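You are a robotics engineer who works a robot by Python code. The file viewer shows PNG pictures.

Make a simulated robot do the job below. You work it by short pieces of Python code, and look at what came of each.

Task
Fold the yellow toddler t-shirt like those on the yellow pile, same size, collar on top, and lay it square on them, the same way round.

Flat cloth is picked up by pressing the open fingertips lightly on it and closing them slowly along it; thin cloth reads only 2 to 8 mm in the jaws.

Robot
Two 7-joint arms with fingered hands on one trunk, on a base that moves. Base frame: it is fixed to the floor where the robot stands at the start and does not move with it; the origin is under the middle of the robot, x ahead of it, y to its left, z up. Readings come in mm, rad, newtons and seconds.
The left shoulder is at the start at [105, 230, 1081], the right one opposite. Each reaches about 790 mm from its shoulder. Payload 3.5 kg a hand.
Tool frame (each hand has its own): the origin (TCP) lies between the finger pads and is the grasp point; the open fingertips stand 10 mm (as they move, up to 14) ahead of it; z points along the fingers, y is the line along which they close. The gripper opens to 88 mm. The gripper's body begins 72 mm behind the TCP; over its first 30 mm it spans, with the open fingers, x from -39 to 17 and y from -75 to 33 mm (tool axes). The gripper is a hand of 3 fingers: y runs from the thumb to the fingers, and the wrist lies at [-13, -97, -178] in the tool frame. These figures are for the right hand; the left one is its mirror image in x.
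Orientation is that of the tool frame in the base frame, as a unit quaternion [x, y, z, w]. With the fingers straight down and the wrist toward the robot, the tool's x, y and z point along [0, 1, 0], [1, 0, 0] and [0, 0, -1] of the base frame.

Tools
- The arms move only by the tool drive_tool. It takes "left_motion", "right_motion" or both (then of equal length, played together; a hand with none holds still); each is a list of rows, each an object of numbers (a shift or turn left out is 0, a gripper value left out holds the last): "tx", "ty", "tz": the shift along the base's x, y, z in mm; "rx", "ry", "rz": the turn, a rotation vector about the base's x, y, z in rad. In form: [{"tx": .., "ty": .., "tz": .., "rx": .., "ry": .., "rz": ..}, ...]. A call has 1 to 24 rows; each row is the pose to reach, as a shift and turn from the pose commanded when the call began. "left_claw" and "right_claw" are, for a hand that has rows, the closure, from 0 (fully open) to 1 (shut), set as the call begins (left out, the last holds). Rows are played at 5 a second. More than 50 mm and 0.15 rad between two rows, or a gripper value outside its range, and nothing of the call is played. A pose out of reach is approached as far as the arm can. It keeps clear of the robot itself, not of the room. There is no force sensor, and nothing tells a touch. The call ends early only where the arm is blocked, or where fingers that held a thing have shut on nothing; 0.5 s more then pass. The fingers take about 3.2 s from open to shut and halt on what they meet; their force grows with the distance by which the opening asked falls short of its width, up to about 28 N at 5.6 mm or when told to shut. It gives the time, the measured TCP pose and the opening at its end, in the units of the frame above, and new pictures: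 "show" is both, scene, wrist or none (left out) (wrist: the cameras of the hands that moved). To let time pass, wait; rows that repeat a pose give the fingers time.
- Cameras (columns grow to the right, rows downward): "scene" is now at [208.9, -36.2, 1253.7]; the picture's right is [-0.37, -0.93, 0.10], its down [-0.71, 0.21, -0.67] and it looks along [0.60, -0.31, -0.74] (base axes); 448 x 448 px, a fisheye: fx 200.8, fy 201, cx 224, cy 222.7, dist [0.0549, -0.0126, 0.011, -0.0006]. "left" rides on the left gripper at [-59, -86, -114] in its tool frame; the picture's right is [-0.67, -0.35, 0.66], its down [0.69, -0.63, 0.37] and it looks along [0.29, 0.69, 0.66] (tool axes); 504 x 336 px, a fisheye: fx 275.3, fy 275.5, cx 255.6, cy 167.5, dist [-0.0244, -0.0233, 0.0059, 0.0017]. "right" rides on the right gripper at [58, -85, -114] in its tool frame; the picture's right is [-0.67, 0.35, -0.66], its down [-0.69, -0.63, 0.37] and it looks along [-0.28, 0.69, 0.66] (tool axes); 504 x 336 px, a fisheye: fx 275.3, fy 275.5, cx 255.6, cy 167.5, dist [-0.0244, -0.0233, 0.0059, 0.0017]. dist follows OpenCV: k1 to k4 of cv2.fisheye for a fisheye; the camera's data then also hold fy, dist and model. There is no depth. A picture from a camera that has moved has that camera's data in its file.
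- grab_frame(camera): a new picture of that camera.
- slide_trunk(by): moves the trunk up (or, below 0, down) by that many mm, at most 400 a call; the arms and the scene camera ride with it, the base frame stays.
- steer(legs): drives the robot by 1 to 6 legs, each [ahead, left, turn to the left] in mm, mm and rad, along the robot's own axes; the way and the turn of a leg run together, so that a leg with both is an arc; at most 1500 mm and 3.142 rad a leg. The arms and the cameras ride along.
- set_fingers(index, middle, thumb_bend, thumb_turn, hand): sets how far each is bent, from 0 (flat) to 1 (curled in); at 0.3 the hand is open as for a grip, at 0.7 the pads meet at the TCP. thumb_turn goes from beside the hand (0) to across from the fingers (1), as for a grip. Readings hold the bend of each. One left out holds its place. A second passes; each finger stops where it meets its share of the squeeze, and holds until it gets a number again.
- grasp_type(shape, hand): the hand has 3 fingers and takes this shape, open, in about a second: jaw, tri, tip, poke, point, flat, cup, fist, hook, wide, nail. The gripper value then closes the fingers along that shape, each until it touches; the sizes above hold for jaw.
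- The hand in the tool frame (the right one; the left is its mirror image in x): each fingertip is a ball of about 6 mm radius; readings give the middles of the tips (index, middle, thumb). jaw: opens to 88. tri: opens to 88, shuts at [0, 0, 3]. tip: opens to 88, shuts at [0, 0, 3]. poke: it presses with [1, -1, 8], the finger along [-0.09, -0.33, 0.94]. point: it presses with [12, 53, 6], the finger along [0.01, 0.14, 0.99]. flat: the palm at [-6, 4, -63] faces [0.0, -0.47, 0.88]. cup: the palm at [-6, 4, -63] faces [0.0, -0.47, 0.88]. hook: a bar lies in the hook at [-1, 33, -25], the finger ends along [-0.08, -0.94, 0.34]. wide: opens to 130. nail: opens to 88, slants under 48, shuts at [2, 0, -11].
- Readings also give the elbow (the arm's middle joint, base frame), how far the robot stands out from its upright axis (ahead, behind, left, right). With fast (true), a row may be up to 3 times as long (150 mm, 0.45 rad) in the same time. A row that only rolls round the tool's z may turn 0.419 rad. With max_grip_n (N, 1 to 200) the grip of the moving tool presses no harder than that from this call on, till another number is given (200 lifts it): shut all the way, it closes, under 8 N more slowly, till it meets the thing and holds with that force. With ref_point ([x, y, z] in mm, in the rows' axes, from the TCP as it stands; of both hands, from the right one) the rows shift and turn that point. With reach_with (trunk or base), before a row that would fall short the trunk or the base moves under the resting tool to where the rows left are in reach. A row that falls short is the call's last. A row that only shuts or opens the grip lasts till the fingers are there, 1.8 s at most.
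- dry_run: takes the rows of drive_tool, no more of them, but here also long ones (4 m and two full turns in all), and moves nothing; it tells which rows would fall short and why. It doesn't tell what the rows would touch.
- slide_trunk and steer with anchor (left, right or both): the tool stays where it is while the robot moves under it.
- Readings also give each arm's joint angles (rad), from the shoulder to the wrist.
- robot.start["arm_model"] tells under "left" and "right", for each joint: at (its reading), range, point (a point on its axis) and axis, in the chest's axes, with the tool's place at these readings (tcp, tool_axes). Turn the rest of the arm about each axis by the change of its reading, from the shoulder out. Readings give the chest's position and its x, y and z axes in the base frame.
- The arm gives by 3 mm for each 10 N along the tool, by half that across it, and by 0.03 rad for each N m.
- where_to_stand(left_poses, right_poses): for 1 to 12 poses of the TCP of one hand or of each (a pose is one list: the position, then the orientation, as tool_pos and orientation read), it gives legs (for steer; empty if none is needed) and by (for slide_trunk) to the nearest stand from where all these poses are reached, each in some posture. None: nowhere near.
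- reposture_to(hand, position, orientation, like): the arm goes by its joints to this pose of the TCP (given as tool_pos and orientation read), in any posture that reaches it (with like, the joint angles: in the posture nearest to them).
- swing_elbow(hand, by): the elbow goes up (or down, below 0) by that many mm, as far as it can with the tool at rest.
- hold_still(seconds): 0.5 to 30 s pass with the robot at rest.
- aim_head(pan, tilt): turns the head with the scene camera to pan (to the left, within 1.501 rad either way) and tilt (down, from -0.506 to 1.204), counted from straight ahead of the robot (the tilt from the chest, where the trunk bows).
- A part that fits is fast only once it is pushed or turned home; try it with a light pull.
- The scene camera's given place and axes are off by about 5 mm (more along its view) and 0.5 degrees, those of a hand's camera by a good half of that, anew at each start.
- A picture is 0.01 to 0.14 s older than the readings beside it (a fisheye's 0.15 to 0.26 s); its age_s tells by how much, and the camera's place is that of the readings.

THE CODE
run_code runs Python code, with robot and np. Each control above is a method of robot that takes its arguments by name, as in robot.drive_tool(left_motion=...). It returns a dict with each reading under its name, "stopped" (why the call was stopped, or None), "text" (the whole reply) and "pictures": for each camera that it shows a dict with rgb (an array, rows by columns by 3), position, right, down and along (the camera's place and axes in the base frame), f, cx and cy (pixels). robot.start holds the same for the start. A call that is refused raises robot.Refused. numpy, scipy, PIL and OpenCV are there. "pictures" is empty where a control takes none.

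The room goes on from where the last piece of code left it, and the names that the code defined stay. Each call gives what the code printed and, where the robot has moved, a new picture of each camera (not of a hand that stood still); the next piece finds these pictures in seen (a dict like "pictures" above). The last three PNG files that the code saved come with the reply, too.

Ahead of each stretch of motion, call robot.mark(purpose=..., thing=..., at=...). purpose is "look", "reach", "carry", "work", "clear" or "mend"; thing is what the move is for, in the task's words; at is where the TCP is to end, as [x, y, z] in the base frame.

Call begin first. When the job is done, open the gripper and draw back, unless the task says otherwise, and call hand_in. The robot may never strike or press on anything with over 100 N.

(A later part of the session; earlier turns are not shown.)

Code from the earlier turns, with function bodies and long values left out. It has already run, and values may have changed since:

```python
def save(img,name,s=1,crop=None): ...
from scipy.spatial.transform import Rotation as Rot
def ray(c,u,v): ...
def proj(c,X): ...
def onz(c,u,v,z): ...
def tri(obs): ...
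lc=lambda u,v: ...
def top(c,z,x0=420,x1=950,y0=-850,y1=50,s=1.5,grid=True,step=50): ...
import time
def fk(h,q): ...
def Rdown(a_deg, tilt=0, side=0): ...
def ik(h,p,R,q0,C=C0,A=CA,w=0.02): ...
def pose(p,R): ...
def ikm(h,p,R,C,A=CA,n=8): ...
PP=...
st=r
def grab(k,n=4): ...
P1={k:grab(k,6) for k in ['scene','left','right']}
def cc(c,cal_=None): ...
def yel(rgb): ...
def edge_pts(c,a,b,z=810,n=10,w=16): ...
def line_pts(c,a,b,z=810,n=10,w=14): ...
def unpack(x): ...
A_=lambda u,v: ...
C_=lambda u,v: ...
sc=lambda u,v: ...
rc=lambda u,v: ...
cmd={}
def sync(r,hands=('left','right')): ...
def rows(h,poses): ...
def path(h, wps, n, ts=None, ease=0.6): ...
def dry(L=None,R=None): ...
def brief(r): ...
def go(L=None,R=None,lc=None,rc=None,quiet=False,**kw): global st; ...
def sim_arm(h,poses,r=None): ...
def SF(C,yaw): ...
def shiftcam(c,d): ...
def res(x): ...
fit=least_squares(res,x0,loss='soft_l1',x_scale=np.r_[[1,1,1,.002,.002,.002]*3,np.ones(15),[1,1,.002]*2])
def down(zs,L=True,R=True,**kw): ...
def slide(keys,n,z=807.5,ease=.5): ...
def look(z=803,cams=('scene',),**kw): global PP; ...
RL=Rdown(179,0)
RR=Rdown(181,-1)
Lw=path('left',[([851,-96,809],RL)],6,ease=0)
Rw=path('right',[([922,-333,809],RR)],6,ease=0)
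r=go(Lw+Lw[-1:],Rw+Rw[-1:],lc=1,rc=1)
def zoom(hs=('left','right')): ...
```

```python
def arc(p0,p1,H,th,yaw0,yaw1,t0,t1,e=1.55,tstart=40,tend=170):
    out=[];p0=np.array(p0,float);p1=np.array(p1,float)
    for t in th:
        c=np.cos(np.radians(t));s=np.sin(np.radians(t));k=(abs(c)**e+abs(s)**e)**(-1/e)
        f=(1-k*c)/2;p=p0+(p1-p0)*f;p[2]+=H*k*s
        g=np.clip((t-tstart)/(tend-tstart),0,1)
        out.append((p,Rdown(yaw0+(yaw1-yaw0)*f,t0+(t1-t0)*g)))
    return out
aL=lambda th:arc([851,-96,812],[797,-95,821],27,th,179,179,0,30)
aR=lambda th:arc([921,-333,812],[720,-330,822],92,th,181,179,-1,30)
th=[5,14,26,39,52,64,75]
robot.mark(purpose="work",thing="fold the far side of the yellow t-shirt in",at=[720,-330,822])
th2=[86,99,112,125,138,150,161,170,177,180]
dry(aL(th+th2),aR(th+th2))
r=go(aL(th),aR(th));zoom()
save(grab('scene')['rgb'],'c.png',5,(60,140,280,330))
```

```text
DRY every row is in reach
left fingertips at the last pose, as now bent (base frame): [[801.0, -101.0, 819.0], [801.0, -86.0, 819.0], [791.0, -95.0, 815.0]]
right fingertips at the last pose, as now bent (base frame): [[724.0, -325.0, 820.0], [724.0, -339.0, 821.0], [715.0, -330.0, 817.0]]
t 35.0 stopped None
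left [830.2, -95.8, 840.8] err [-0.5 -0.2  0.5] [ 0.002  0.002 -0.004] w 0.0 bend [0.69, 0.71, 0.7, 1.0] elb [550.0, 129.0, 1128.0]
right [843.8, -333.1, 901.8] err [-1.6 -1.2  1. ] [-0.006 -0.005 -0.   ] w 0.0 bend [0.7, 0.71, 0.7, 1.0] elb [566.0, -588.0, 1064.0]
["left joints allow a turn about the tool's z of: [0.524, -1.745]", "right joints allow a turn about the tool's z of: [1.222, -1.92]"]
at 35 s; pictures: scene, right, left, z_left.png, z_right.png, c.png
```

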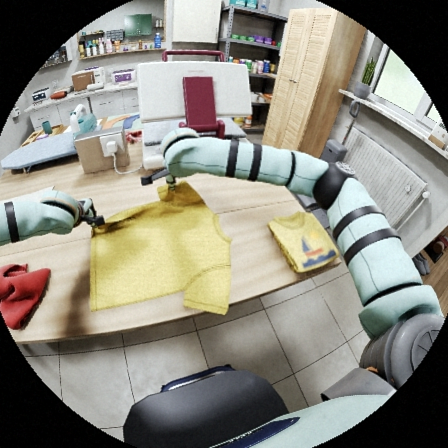

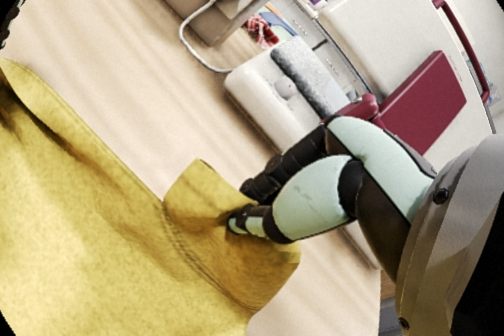

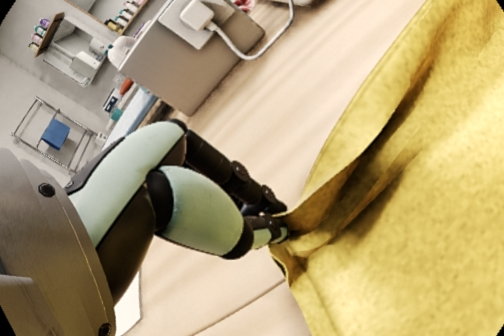

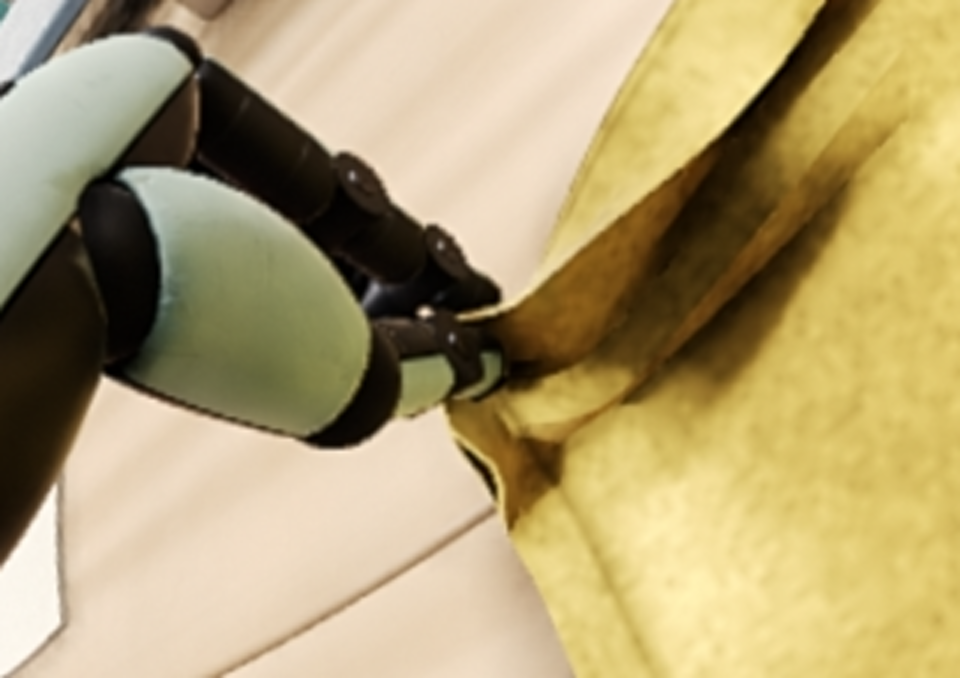

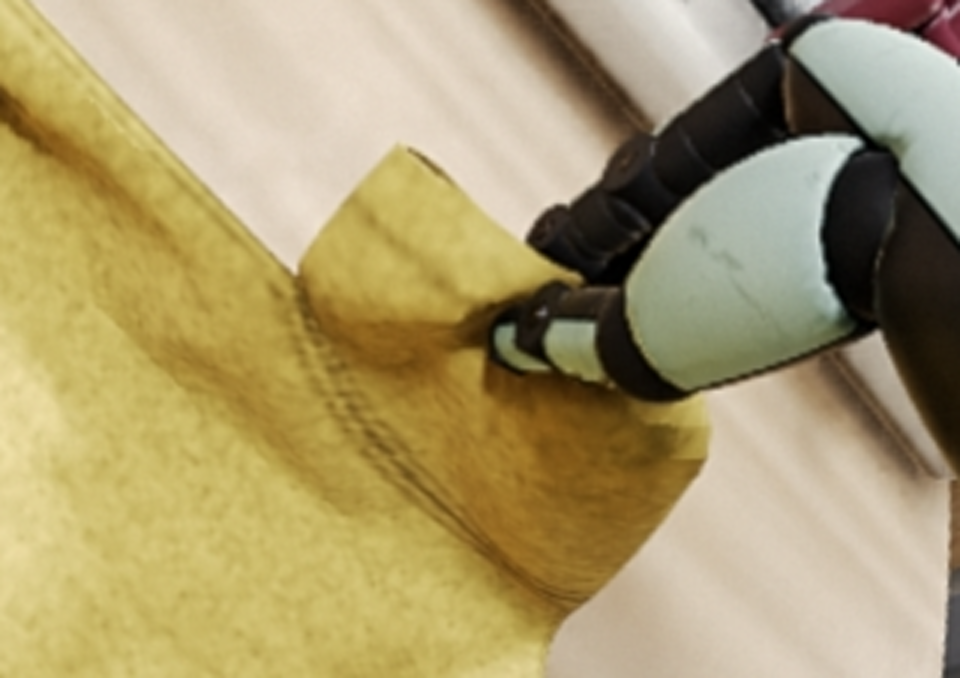

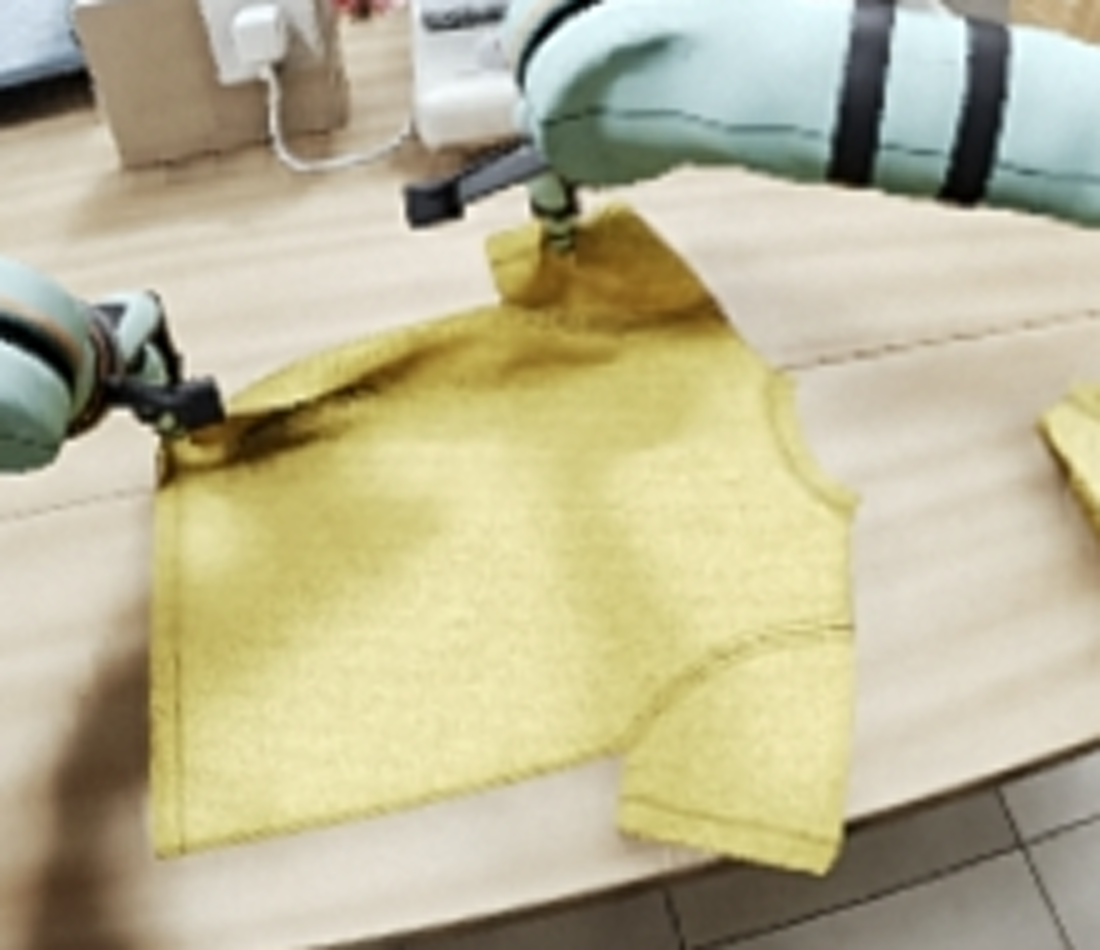

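```python
aL2=lambda th:arc([851,-96,812],[795,-93,823],29,th,179,179,0,34)
r=go(aL2(th2),aR(th2));zoom()
look(z=808,x0=560,x1=940,y0=-500,y1=-20,s=2.4,step=20)
```

```text
t 38.2 stopped None
left [794.6, -93.1, 823.1] err [-0.4 -0.1  0.1] [-0.001  0.004 -0.002] w 0.0 bend [0.69, 0.71, 0.7, 1.0] elb [540.0, 158.0, 1069.0]
right [719.3, -330.5, 822.9] err [-0.7 -0.5  0.9] [-0.001  0.003  0.001] w 0.0 bend [0.7, 0.71, 0.7, 1.0] elb [537.0, -623.0, 982.0]
["left joints allow a turn about the tool's z of: [5.585, -1.92]", "right joints allow a turn about the tool's z of: [1.396, -3.84]"]
at 38 s; pictures: scene, right, left, z_left.png, z_right.png, t_scene.png
```

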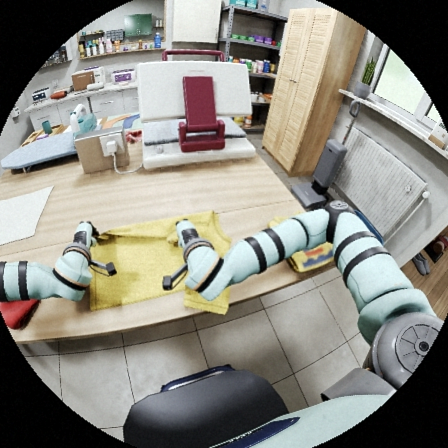

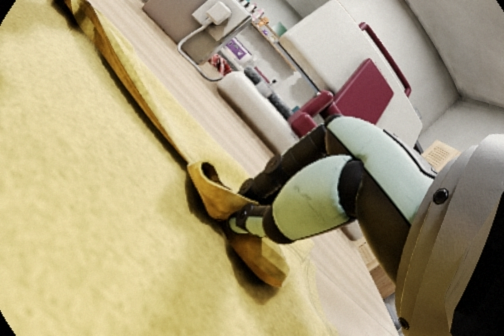

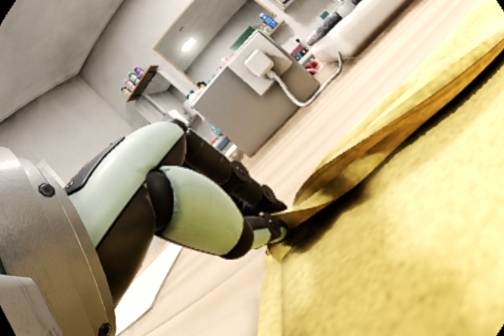

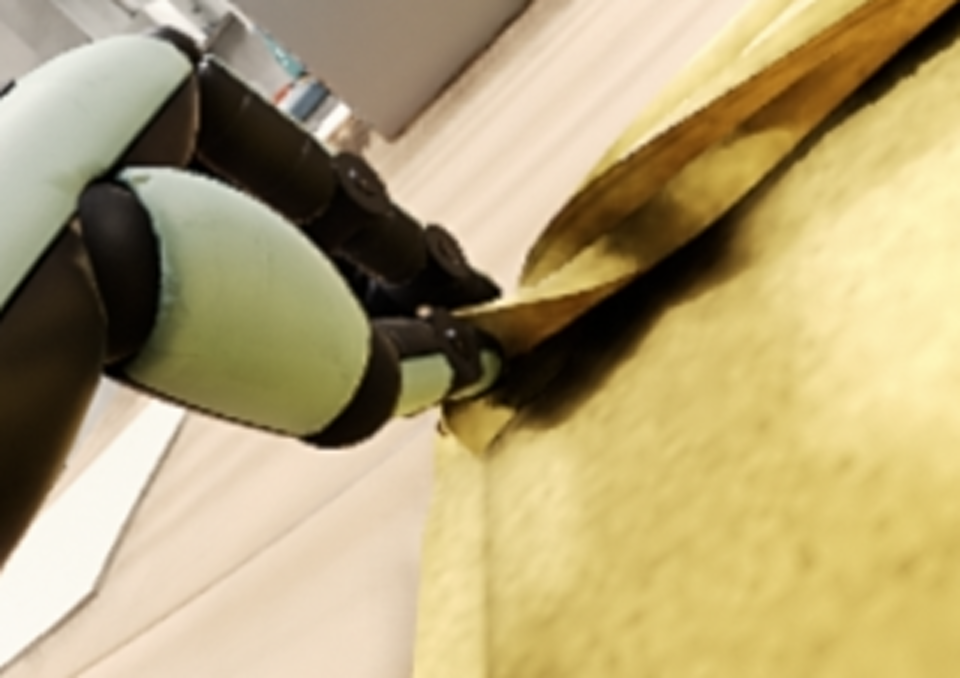

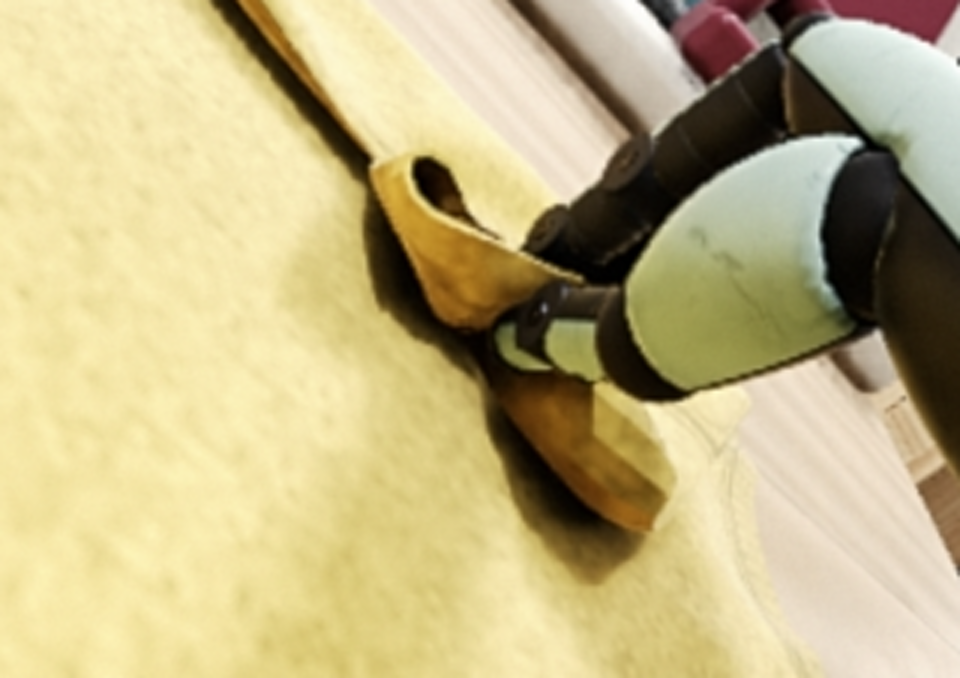

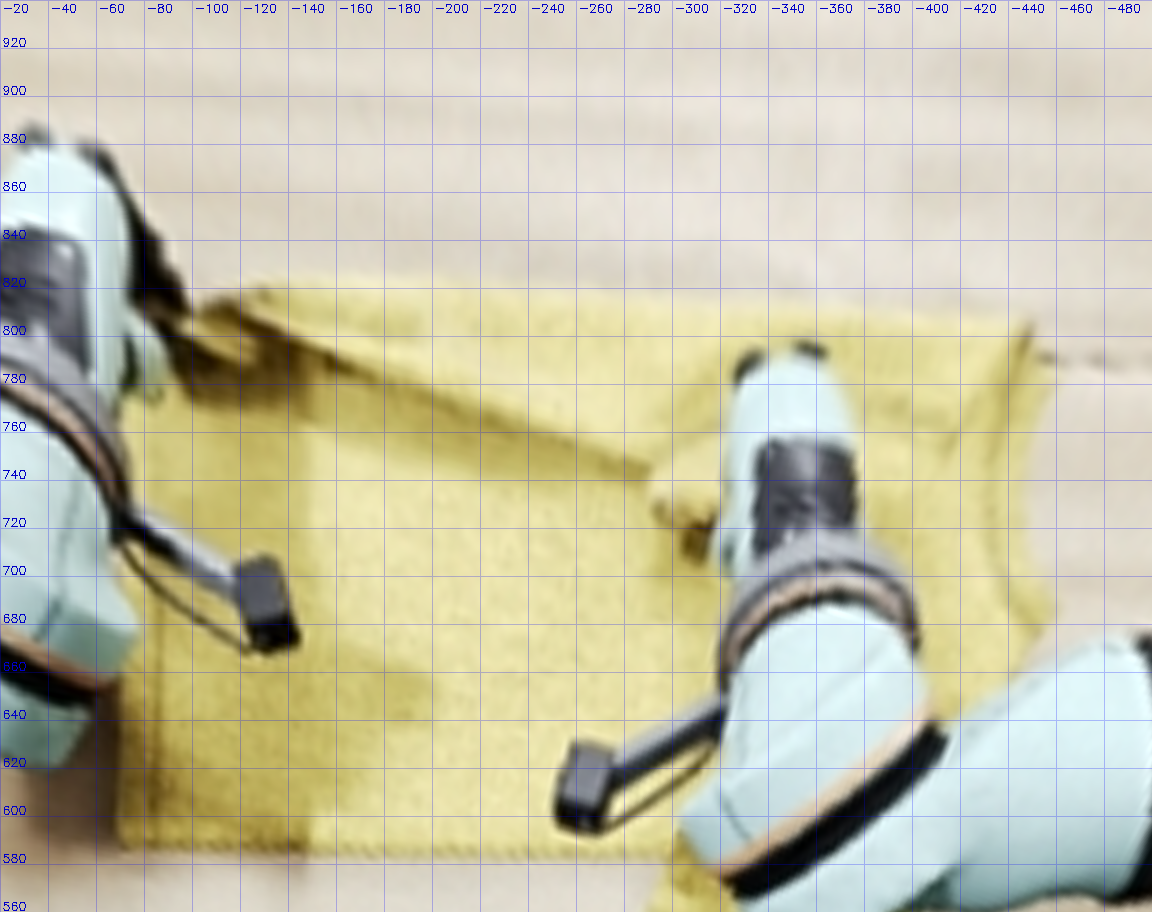

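```python
Rw=path('right',[([735,-333,821],Rdown(179,30))],3)
r=go(None,Rw)
look(z=808,x0=560,x1=940,y0=-500,y1=-20,s=2.4,step=20)
save(top(cc(shiftcam(P1['right'],fit.x[36:39])),826,x0=480,x1=760,y0=-790,y1=-520,s=3,step=20),'pile.png')
```

```text
t 39.2 stopped None
left [794.4, -93.1, 823.1] err [-0.6 -0.1  0.1] [-0.001  0.004 -0.002] w 0.0 bend [0.69, 0.71, 0.7, 1.0] elb [540.0, 158.0, 1069.0]
right [735.1, -333.5, 822.3] err [ 0.1 -0.5  1.3] [ 0.003 -0.004 -0.001] w 0.0 bend [0.7, 0.71, 0.7, 1.0] elb [539.0, -623.0, 992.0]
["right joints allow a turn about the tool's z of: [1.571, -3.84]"]
at 39 s; pictures: scene, right, t_scene.png, pile.png
```

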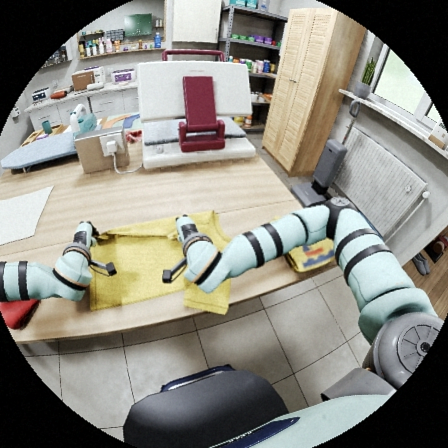

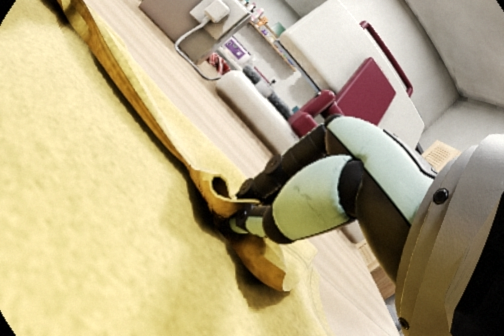

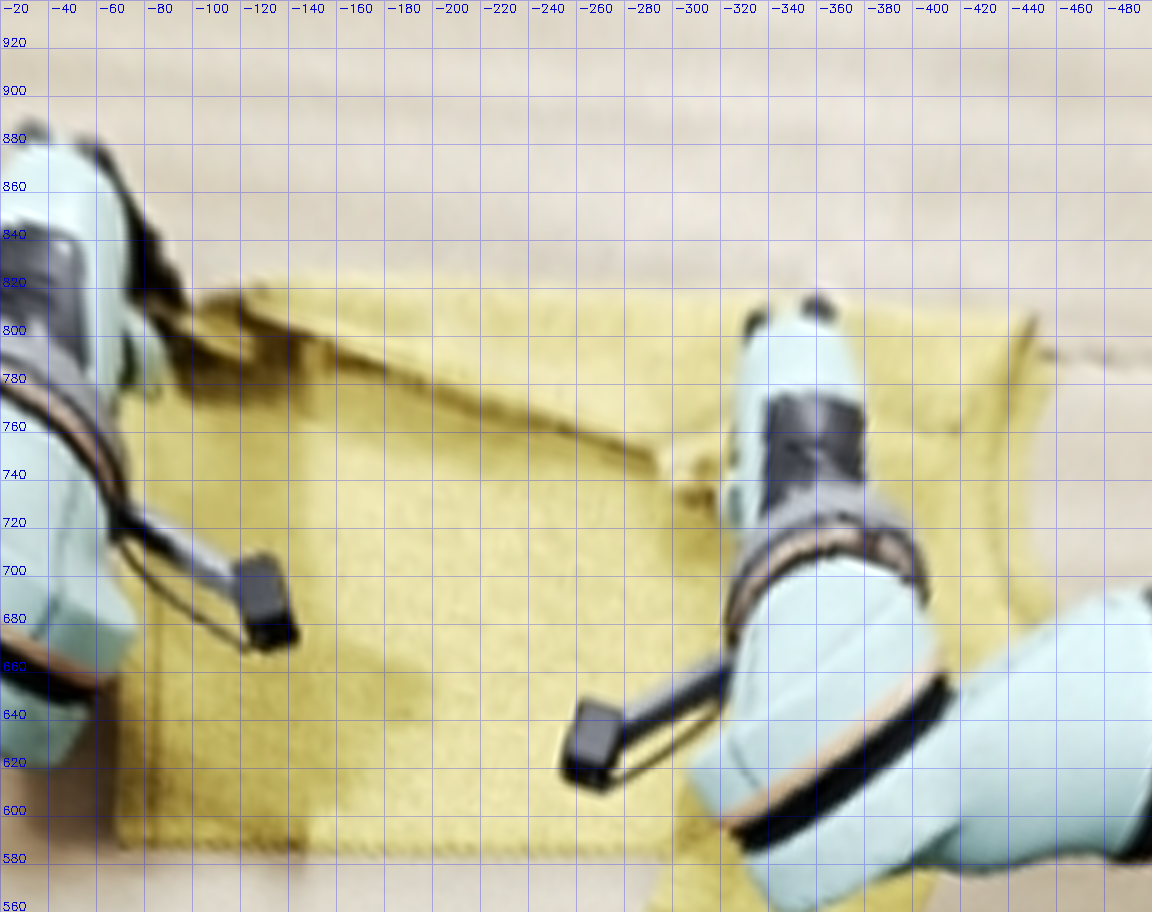

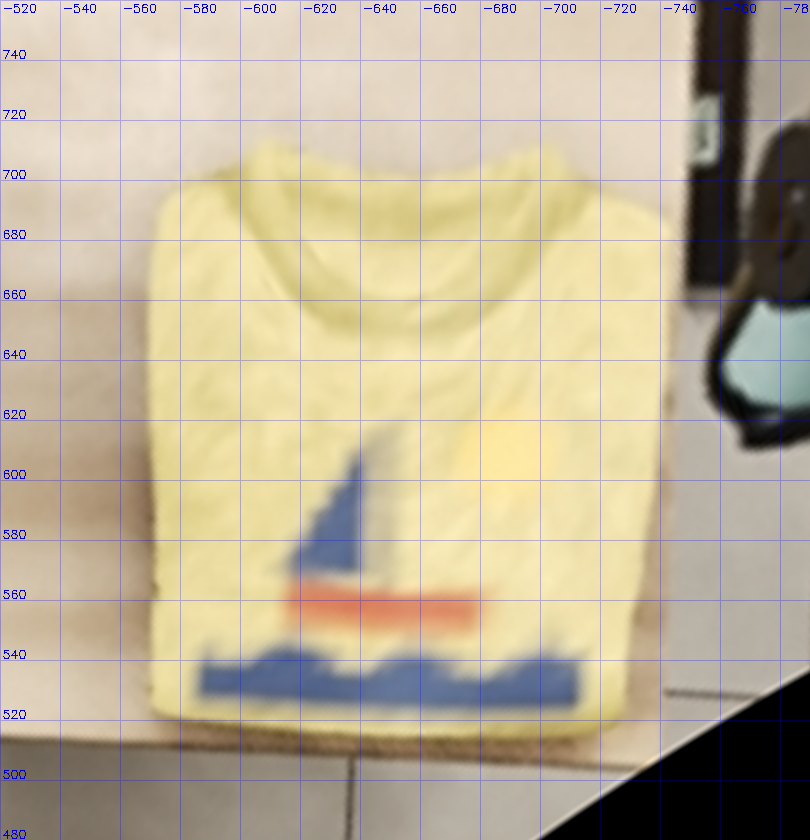

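```python
Lw=path('left',[([778,-94,820],Rdown(179,8))],6,ease=.3)
Rw=path('right',[([718,-333,821],Rdown(179,8))],6,ease=.3)
r=go(Lw,Rw,lc=.68,rc=.68);zoom()
look(z=808,x0=560,x1=940,y0=-500,y1=-20,s=2.4,step=20)
```

```text
t 40.9 stopped None
left [777.1, -94.4, 820.2] err [-0.9 -0.4  0.2] [ 0.    -0.003 -0.004] w 30.9 bend [0.57, 0.57, 0.55, 1.0] elb [540.0, 148.0, 1122.0]
right [718.1, -332.9, 821.9] err [0.1 0.1 0.9] [-0.002 -0.005  0.   ] w 30.1 bend [0.57, 0.57, 0.56, 1.0] elb [545.0, -624.0, 1025.0]
["left joints allow a turn about the tool's z of: [0.873, -1.047]", "right joints allow a turn about the tool's z of: [0.524, -5.411]"]
at 41 s; pictures: scene, right, left, z_left.png, z_right.png, t_scene.png
```

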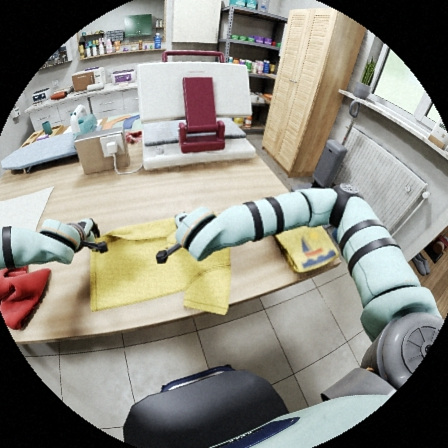

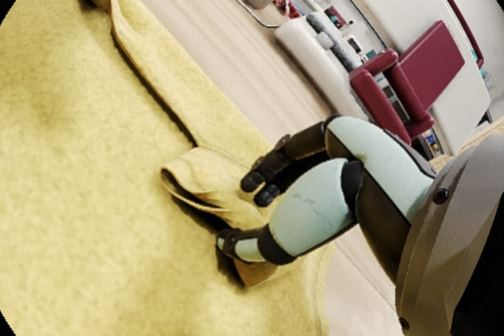

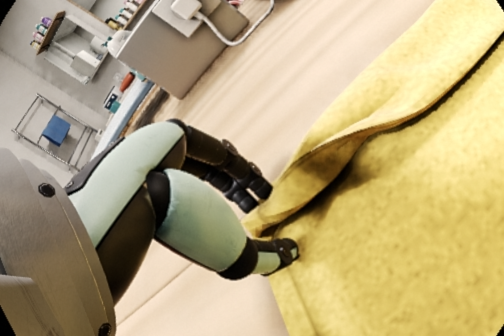

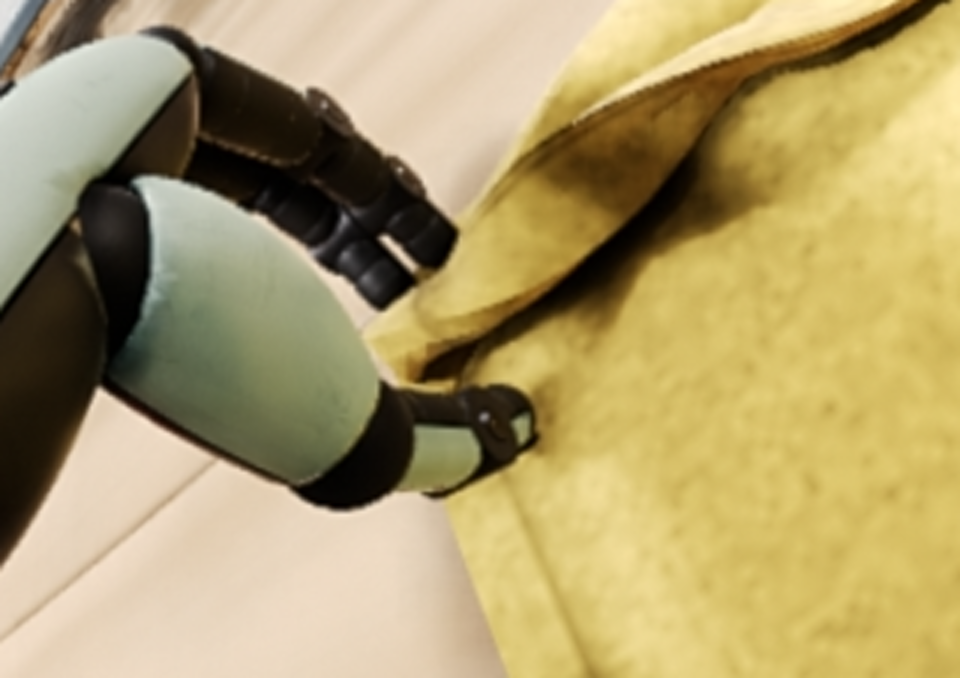

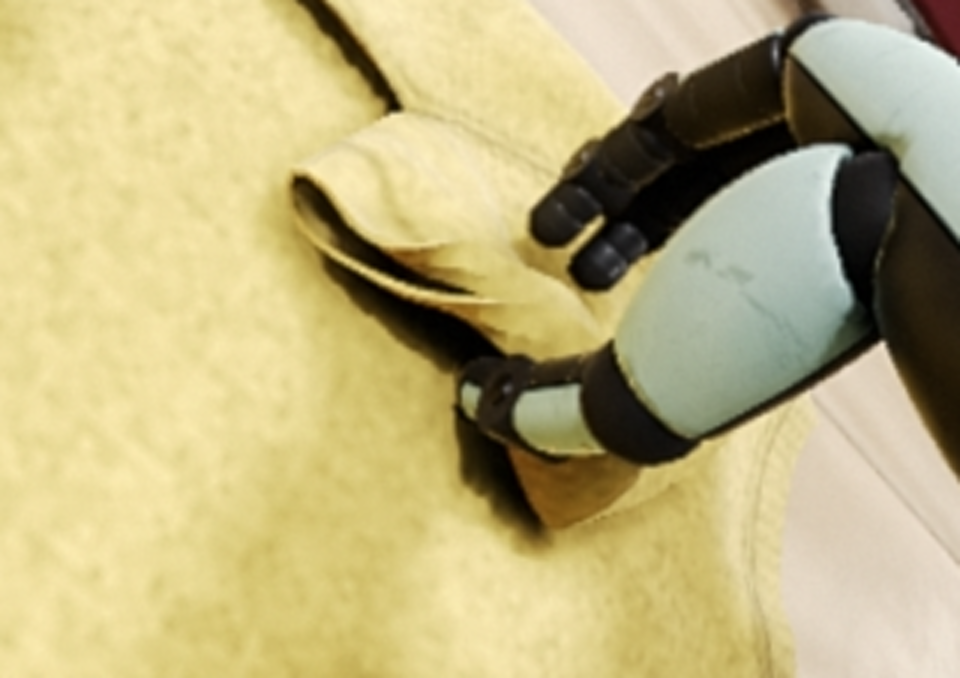

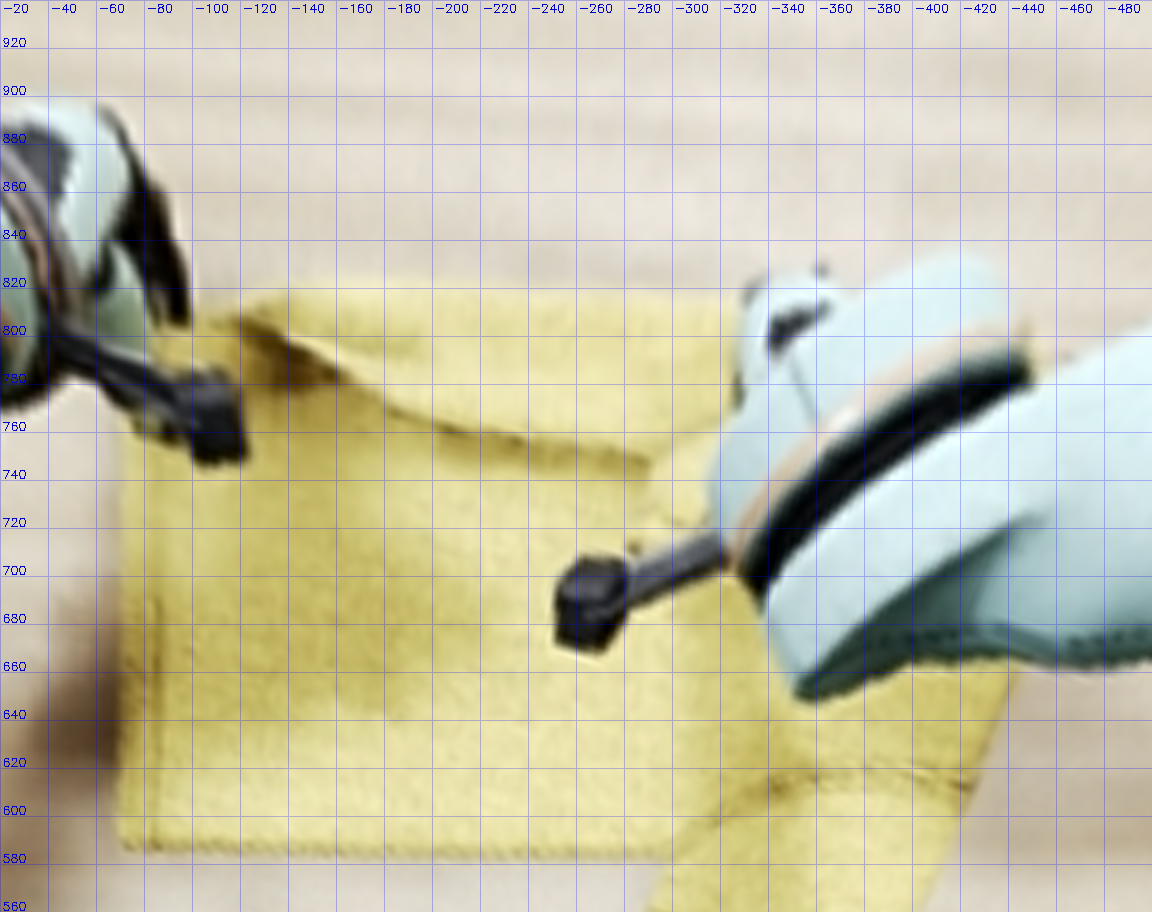

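```python
Lw=path('left',[([757,-95,821.5],Rdown(179,-2)),([732,-96,821.5],Rdown(179,-3))],7,ease=.3)
Rw=path('right',[([700,-334,823],Rdown(179,-2)),([678,-336,824],Rdown(179,-3))],7,ease=.3)
r=go(Lw,Rw);zoom()
look(z=808,x0=560,x1=940,y0=-500,y1=-20,s=2.4,step=20)
```

```text
t 42.8 stopped None
left [731.4, -95.7, 821.8] err [-0.6  0.3  0.3] [-0.002 -0.003 -0.004] w 30.9 bend [0.57, 0.57, 0.55, 1.0] elb [534.0, 149.0, 1144.0]
right [678.4, -336.5, 824.8] err [ 0.4 -0.5  0.8] [-0.002 -0.006 -0.004] w 30.1 bend [0.57, 0.57, 0.56, 1.0] elb [543.0, -630.0, 1041.0]
["left joints allow a turn about the tool's z of: [0.524, -1.745]", "right joints allow a turn about the tool's z of: [0.698, -2.793]"]
at 43 s; pictures: scene, right, left, z_left.png, z_right.png, t_scene.png
```

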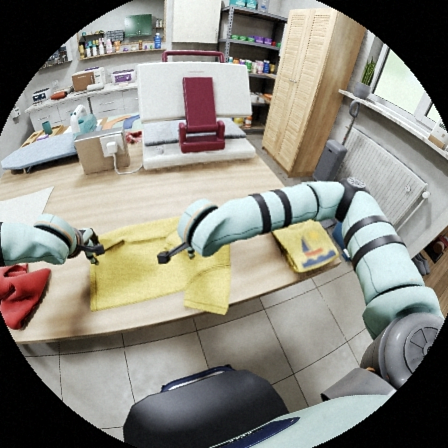

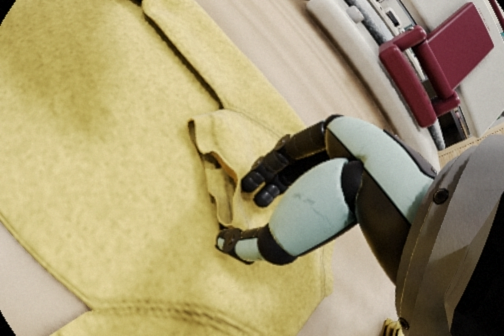

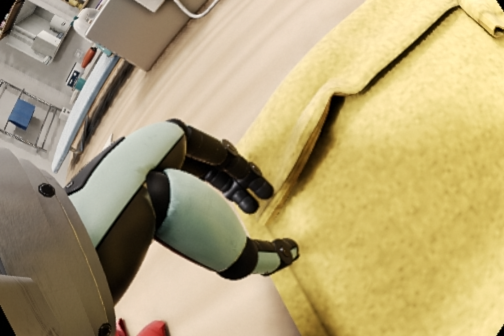

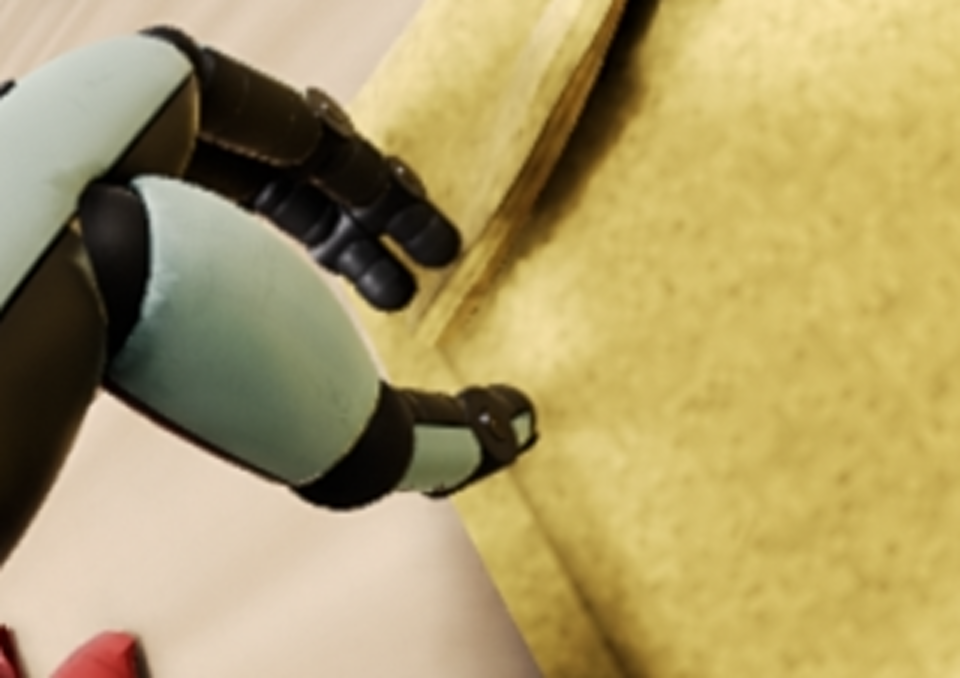

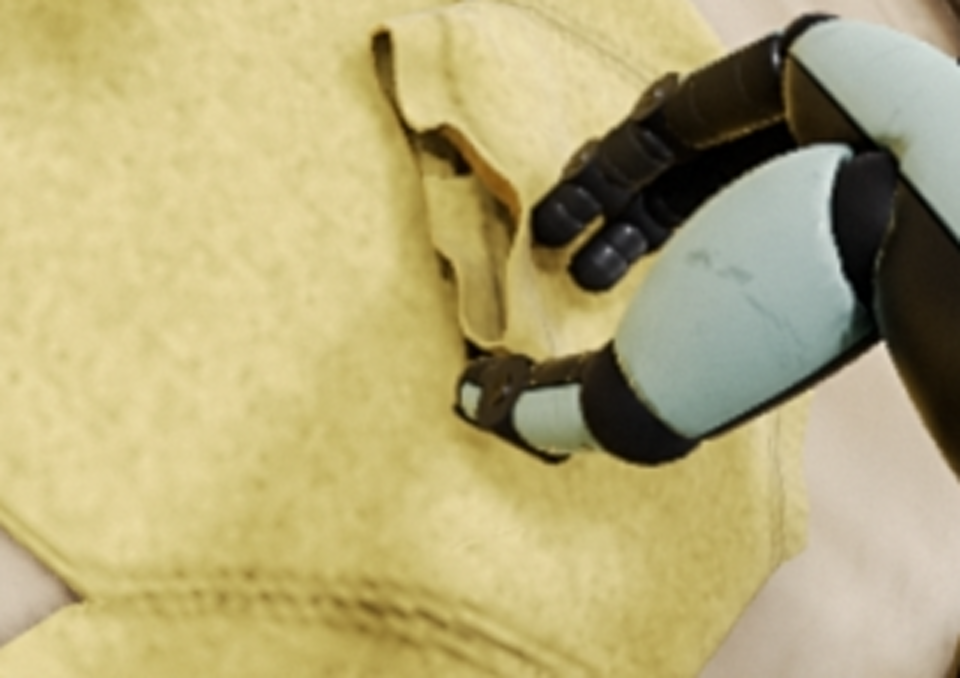

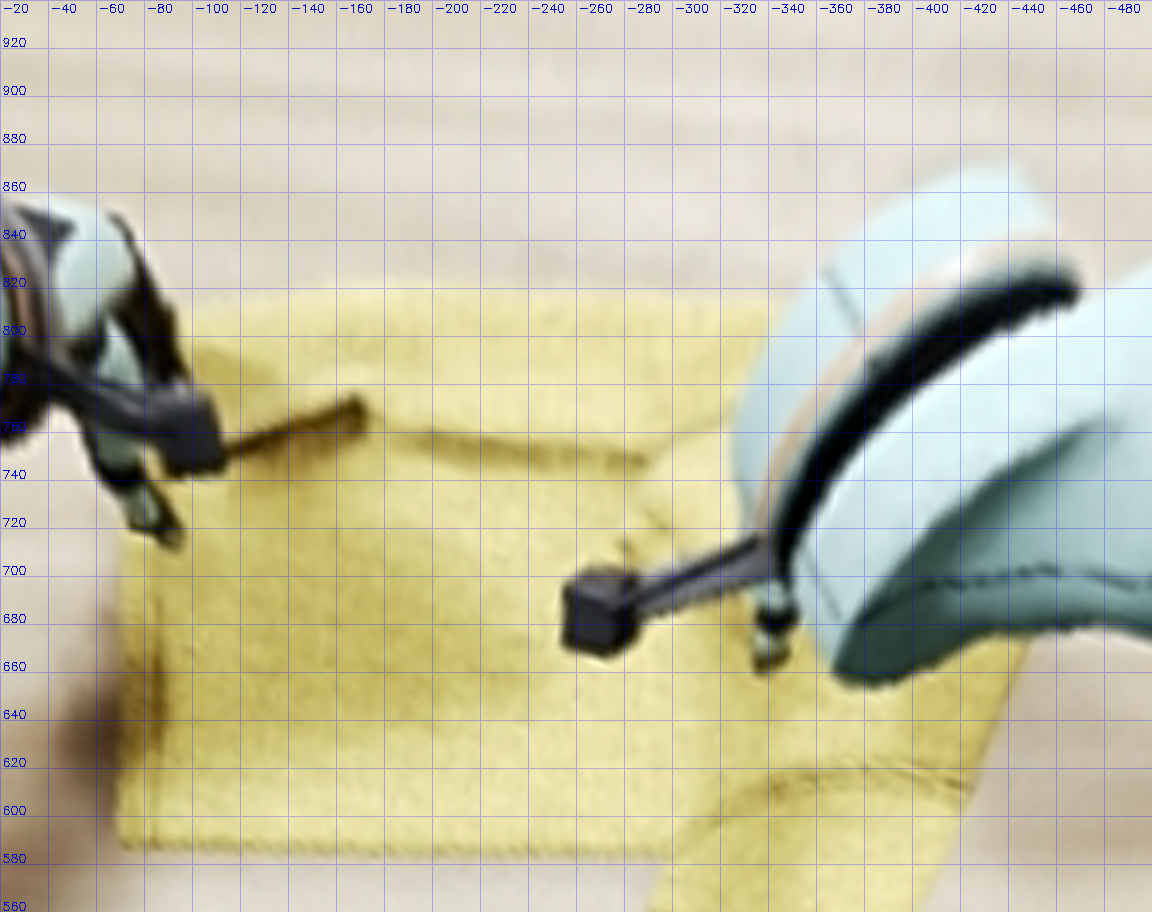

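```python
for dx in (0,50,70,90):
    Lw=path('left',[([700,-94,860],Rdown(179)),([604+dx,-92,840],Rdown(179)),([604+dx,-92,809],Rdown(179))],10)
    Rw=path('right',[([650,-336,860],Rdown(181)),([530+dx,-338,840],Rdown(181)),([530+dx,-338,809],Rdown(181,2))],10)
    print(dx);dry(Lw,Rw);sim_arm('right',Rw)
```

```text
0
DRY right hand would fall short: row 6, 7, 8, 9, 10 (row 6: joint 4 at its end (1 is at the shoulder); short by 28.0 mm and 0.0 rad; the last pose is in reach with the trunk moved by 50.0 mm; with reach_with the robot looks for a place from which the rows are in reach)
left fingertips at the last pose, as now bent (base frame): [[624.0, -98.0, 806.0], [624.0, -84.0, 806.0], [583.0, -92.0, 807.0]]
right fingertips at the last pose, as now bent (base frame): [[551.0, -333.0, 808.0], [550.0, -347.0, 808.0], [509.0, -339.0, 807.0]]
right (err,elbow z) [(0, 1045), (0, 1054), (0, 1052), (0, 1047), (0, 947), (23, 922), (37, 932), (40, 926), (38, 896), (35, 844)] [ 0.85  0.58 -0.93  2.48  1.5  -2.83  2.57]
50
DRY every row is in reach
left fingertips at the last pose, as now bent (base frame): [[674.0, -98.0, 806.0], [674.0, -84.0, 806.0], [633.0, -92.0, 807.0]]
right fingertips at the last pose, as now bent (base frame): [[601.0, -333.0, 808.0], [600.0, -347.0, 808.0], [559.0, -339.0, 807.0]]
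right (err,elbow z) [(0, 1044), (0, 1051), (0, 1056), (0, 1055), (0, 1046), (0, 1013), (3, 885), (2, 865), (0, 836), (0, 833)] [ 0.77  0.57 -0.76  2.48  1.35 -2.68  2.26]
70
DRY every row is in reach
left fingertips at the last pose, as now bent (base frame): [[694.0, -98.0, 806.0], [694.0, -84.0, 806.0], [653.0, -92.0, 807.0]]
right fingertips at the last pose, as now bent (base frame): [[621.0, -333.0, 808.0], [620.0, -347.0, 808.0], [579.0, -339.0, 807.0]]
right (err,elbow z) [(0, 1044), (0, 1051), (0, 1057), (0, 1056), (0, 1054), (0, 1043), (0, 1035), (0, 1025), (0, 1015), (0, 1008)] [ 1.4   0.94 -1.35  2.44  1.28 -2.04  2.45]
90
DRY every row is in reach
left fingertips at the last pose, as now bent (base frame): [[714.0, -98.0, 806.0], [714.0, -84.0, 806.0], [673.0, -92.0, 807.0]]
right fingertips at the last pose, as now bent (base frame): [[641.0, -333.0, 808.0], [640.0, -347.0, 808.0], [599.0, -339.0, 807.0]]
right (err,elbow z) [(0, 1044), (0, 1051), (0, 1055), (0, 1055), (0, 1054), (0, 1048), (0, 1040), (0, 1031), (0, 1022), (0, 1016)] [ 1.43  0.95 -1.36  2.37  1.25 -1.94  2.37]
at 43 s; pictures: scene
```

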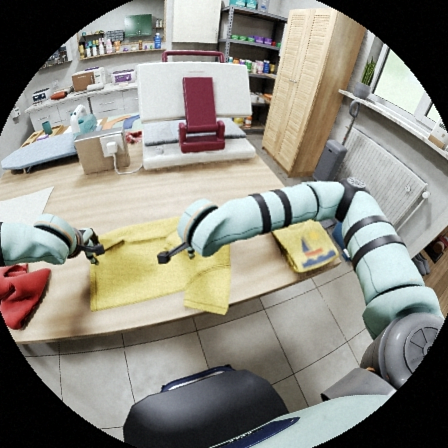

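```python
Lw=path('left',[([718,-95,842],Rdown(179,-2)),([684,-92,855],Rdown(179))],5)
Rw=path('right',[([660,-337,843],Rdown(180,-2)),([610,-338,855],Rdown(181))],5)
robot.mark(purpose="reach",thing="near hem corner and near sleeve of the yellow t-shirt",at=[530,-338,812])
r=go(Lw,Rw,lc=.57,rc=.57)
def base(legs):
    global st
    b0=np.array(st['robot x, y, heading']);r=robot.steer(legs=legs);st=r
    time.sleep(1.0)
    return r
def resync(hands=('left','right')):
    # read the commanded pose back from a dry run of a null row
    r=robot.grab_frame(camera='scene');return r
r=base([[-80,0,0]]);print(r['text'])
r2=resync();print(r2['text'])
print(robot.dry_run(left_motion=[{'tx':0}],right_motion=[{'tx':0}]))
```

```text
t 44.4 stopped None
left [683.5, -91.8, 855.3] err [-0.5  0.2  0.3] [ 0.     0.003 -0.002] w 37.6 bend [0.54, 0.53, 0.52, 1.0] elb [512.0, 170.0, 1165.0]
right [610.2, -338.3, 855.7] err [ 0.2 -0.3  0.7] [-0.003 -0.    -0.006] w 37.4 bend [0.53, 0.53, 0.53, 1.0] elb [541.0, -636.0, 1069.0]
["left joints allow a turn about the tool's z of: [0.698, -1.571]", "right joints allow a turn about the tool's z of: [0.349, -2.967]"]
clock: 46.0
left_tool_pos: [603.9, -92.2, 854.7]
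left_orientation: [0.714, 0.7, -0.002, 0.001]
left_grip_width: 37.6
left_shape: jaw
left_bend: [0.54, 0.53, 0.52, 1.0]
left_fingertips: [[-5.0, 23.6, 3.0], [8.4, 25.3, 2.5], [0.7, -24.9, 2.0]]
left_joint angles: [2.019, 1.175, -1.864, 2.239, 1.26, -1.278, 2.091]
left_elbow: [432.0, 170.0, 1164.0]
right_tool_pos: [530.3, -338.9, 855.8]
right_orientation: [0.703, 0.711, -0.001, 0.0]
right_grip_width: 37.4
right_shape: jaw
right_bend: [0.53, 0.53, 0.53, 1.0]
right_fingertips: [[4.1, 25.0, 3.6], [-9.3, 25.1, 3.2], [0.4, -25.2, 1.7]]
right_joint angles: [1.611, 1.005, -1.344, 2.435, 1.489, -1.96, 2.431]
right_elbow: [460.0, -636.0, 1069.0]
trunk travel left (down, up): [-144.0, 310.0]
robot x, y, heading: [93.9, -239.9, -0.001]
stands out: [560.0, 250.0, 480.0, 460.0]
chest position: [146.3, -240.2, 1060.5]
chest axes: [[0.967, -0.0012, -0.2547], [0.0013, 1.0, -0.0001], [0.2547, -0.0002, 0.967]]
head pan, tilt: [-0.389, 0.595]
taken
{'stopped': None, 'text': 'every row is in reach\nleft fingertips at the last pose, as now bent (base frame): [[627.0, -98.0, 852.0], [629.0, -84.0, 852.0], [578.0, -92.0, 853.0]]\nright fingertips at the last pose, as now bent (base frame): [[555.0, -333.0, 853.0], [555.0, -347.0, 853.0], [505.0, -339.0, 854.0]]', 'every row is in reach': '', 'left fingertips at the last pose, as now bent (base frame)': [[627.0, -98.0, 852.0], [629.0, -84.0, 852.0], [578.0, -92.0, 853.0]], 'right fingertips at the last pose, as now bent (base frame)': [[555.0, -333.0, 853.0], [555.0, -347.0, 853.0], [505.0, -339.0, 854.0]], 'pictures': {}}
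at 46 s; pictures: scene, right, left
```

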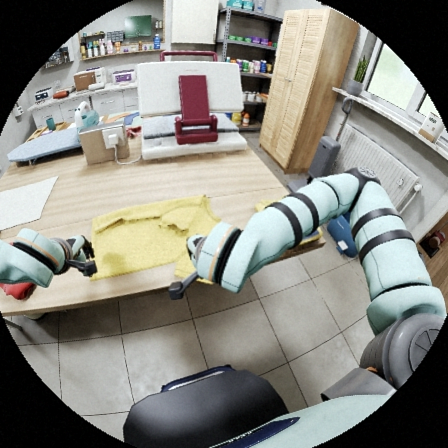

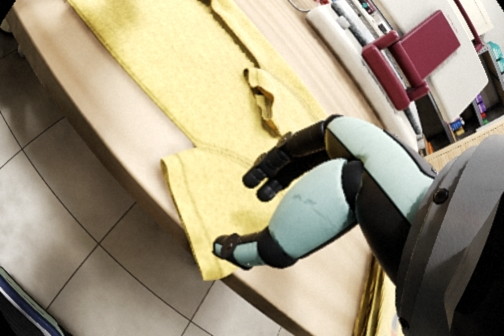

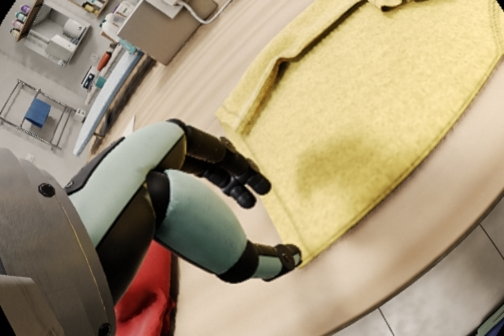

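```python
def sync2(dyaw=0):
    d=robot.dry_run(left_motion=[{'tx':0}],right_motion=[{'tx':0}])
    for h in ('left','right'):
        T=np.array(d[h+' fingertips at the last pose, as now bent (base frame)']);t=np.array(st[h+'_fingertips'])
        R=Rot.from_rotvec([0,0,dyaw]).as_matrix()@cmd[h][1]
        cmd[h]=((T-t@R.T).mean(0),R);print(h,cmd[h][0].round(1),st[h+'_tool_pos'])
sync2(0.002)
look(z=805,cams=('scene','left','right'),x0=480,x1=880,y0=-500,y1=-20,s=2.4,step=20)
```

```text
left [603.3 -92.6 854.8] [603.9, -92.2, 854.7]
right [ 530.  -338.2  856.2] [530.3, -338.9, 855.8]
at 46 s; pictures: scene, t_scene.png, t_left.png, t_right.png
```

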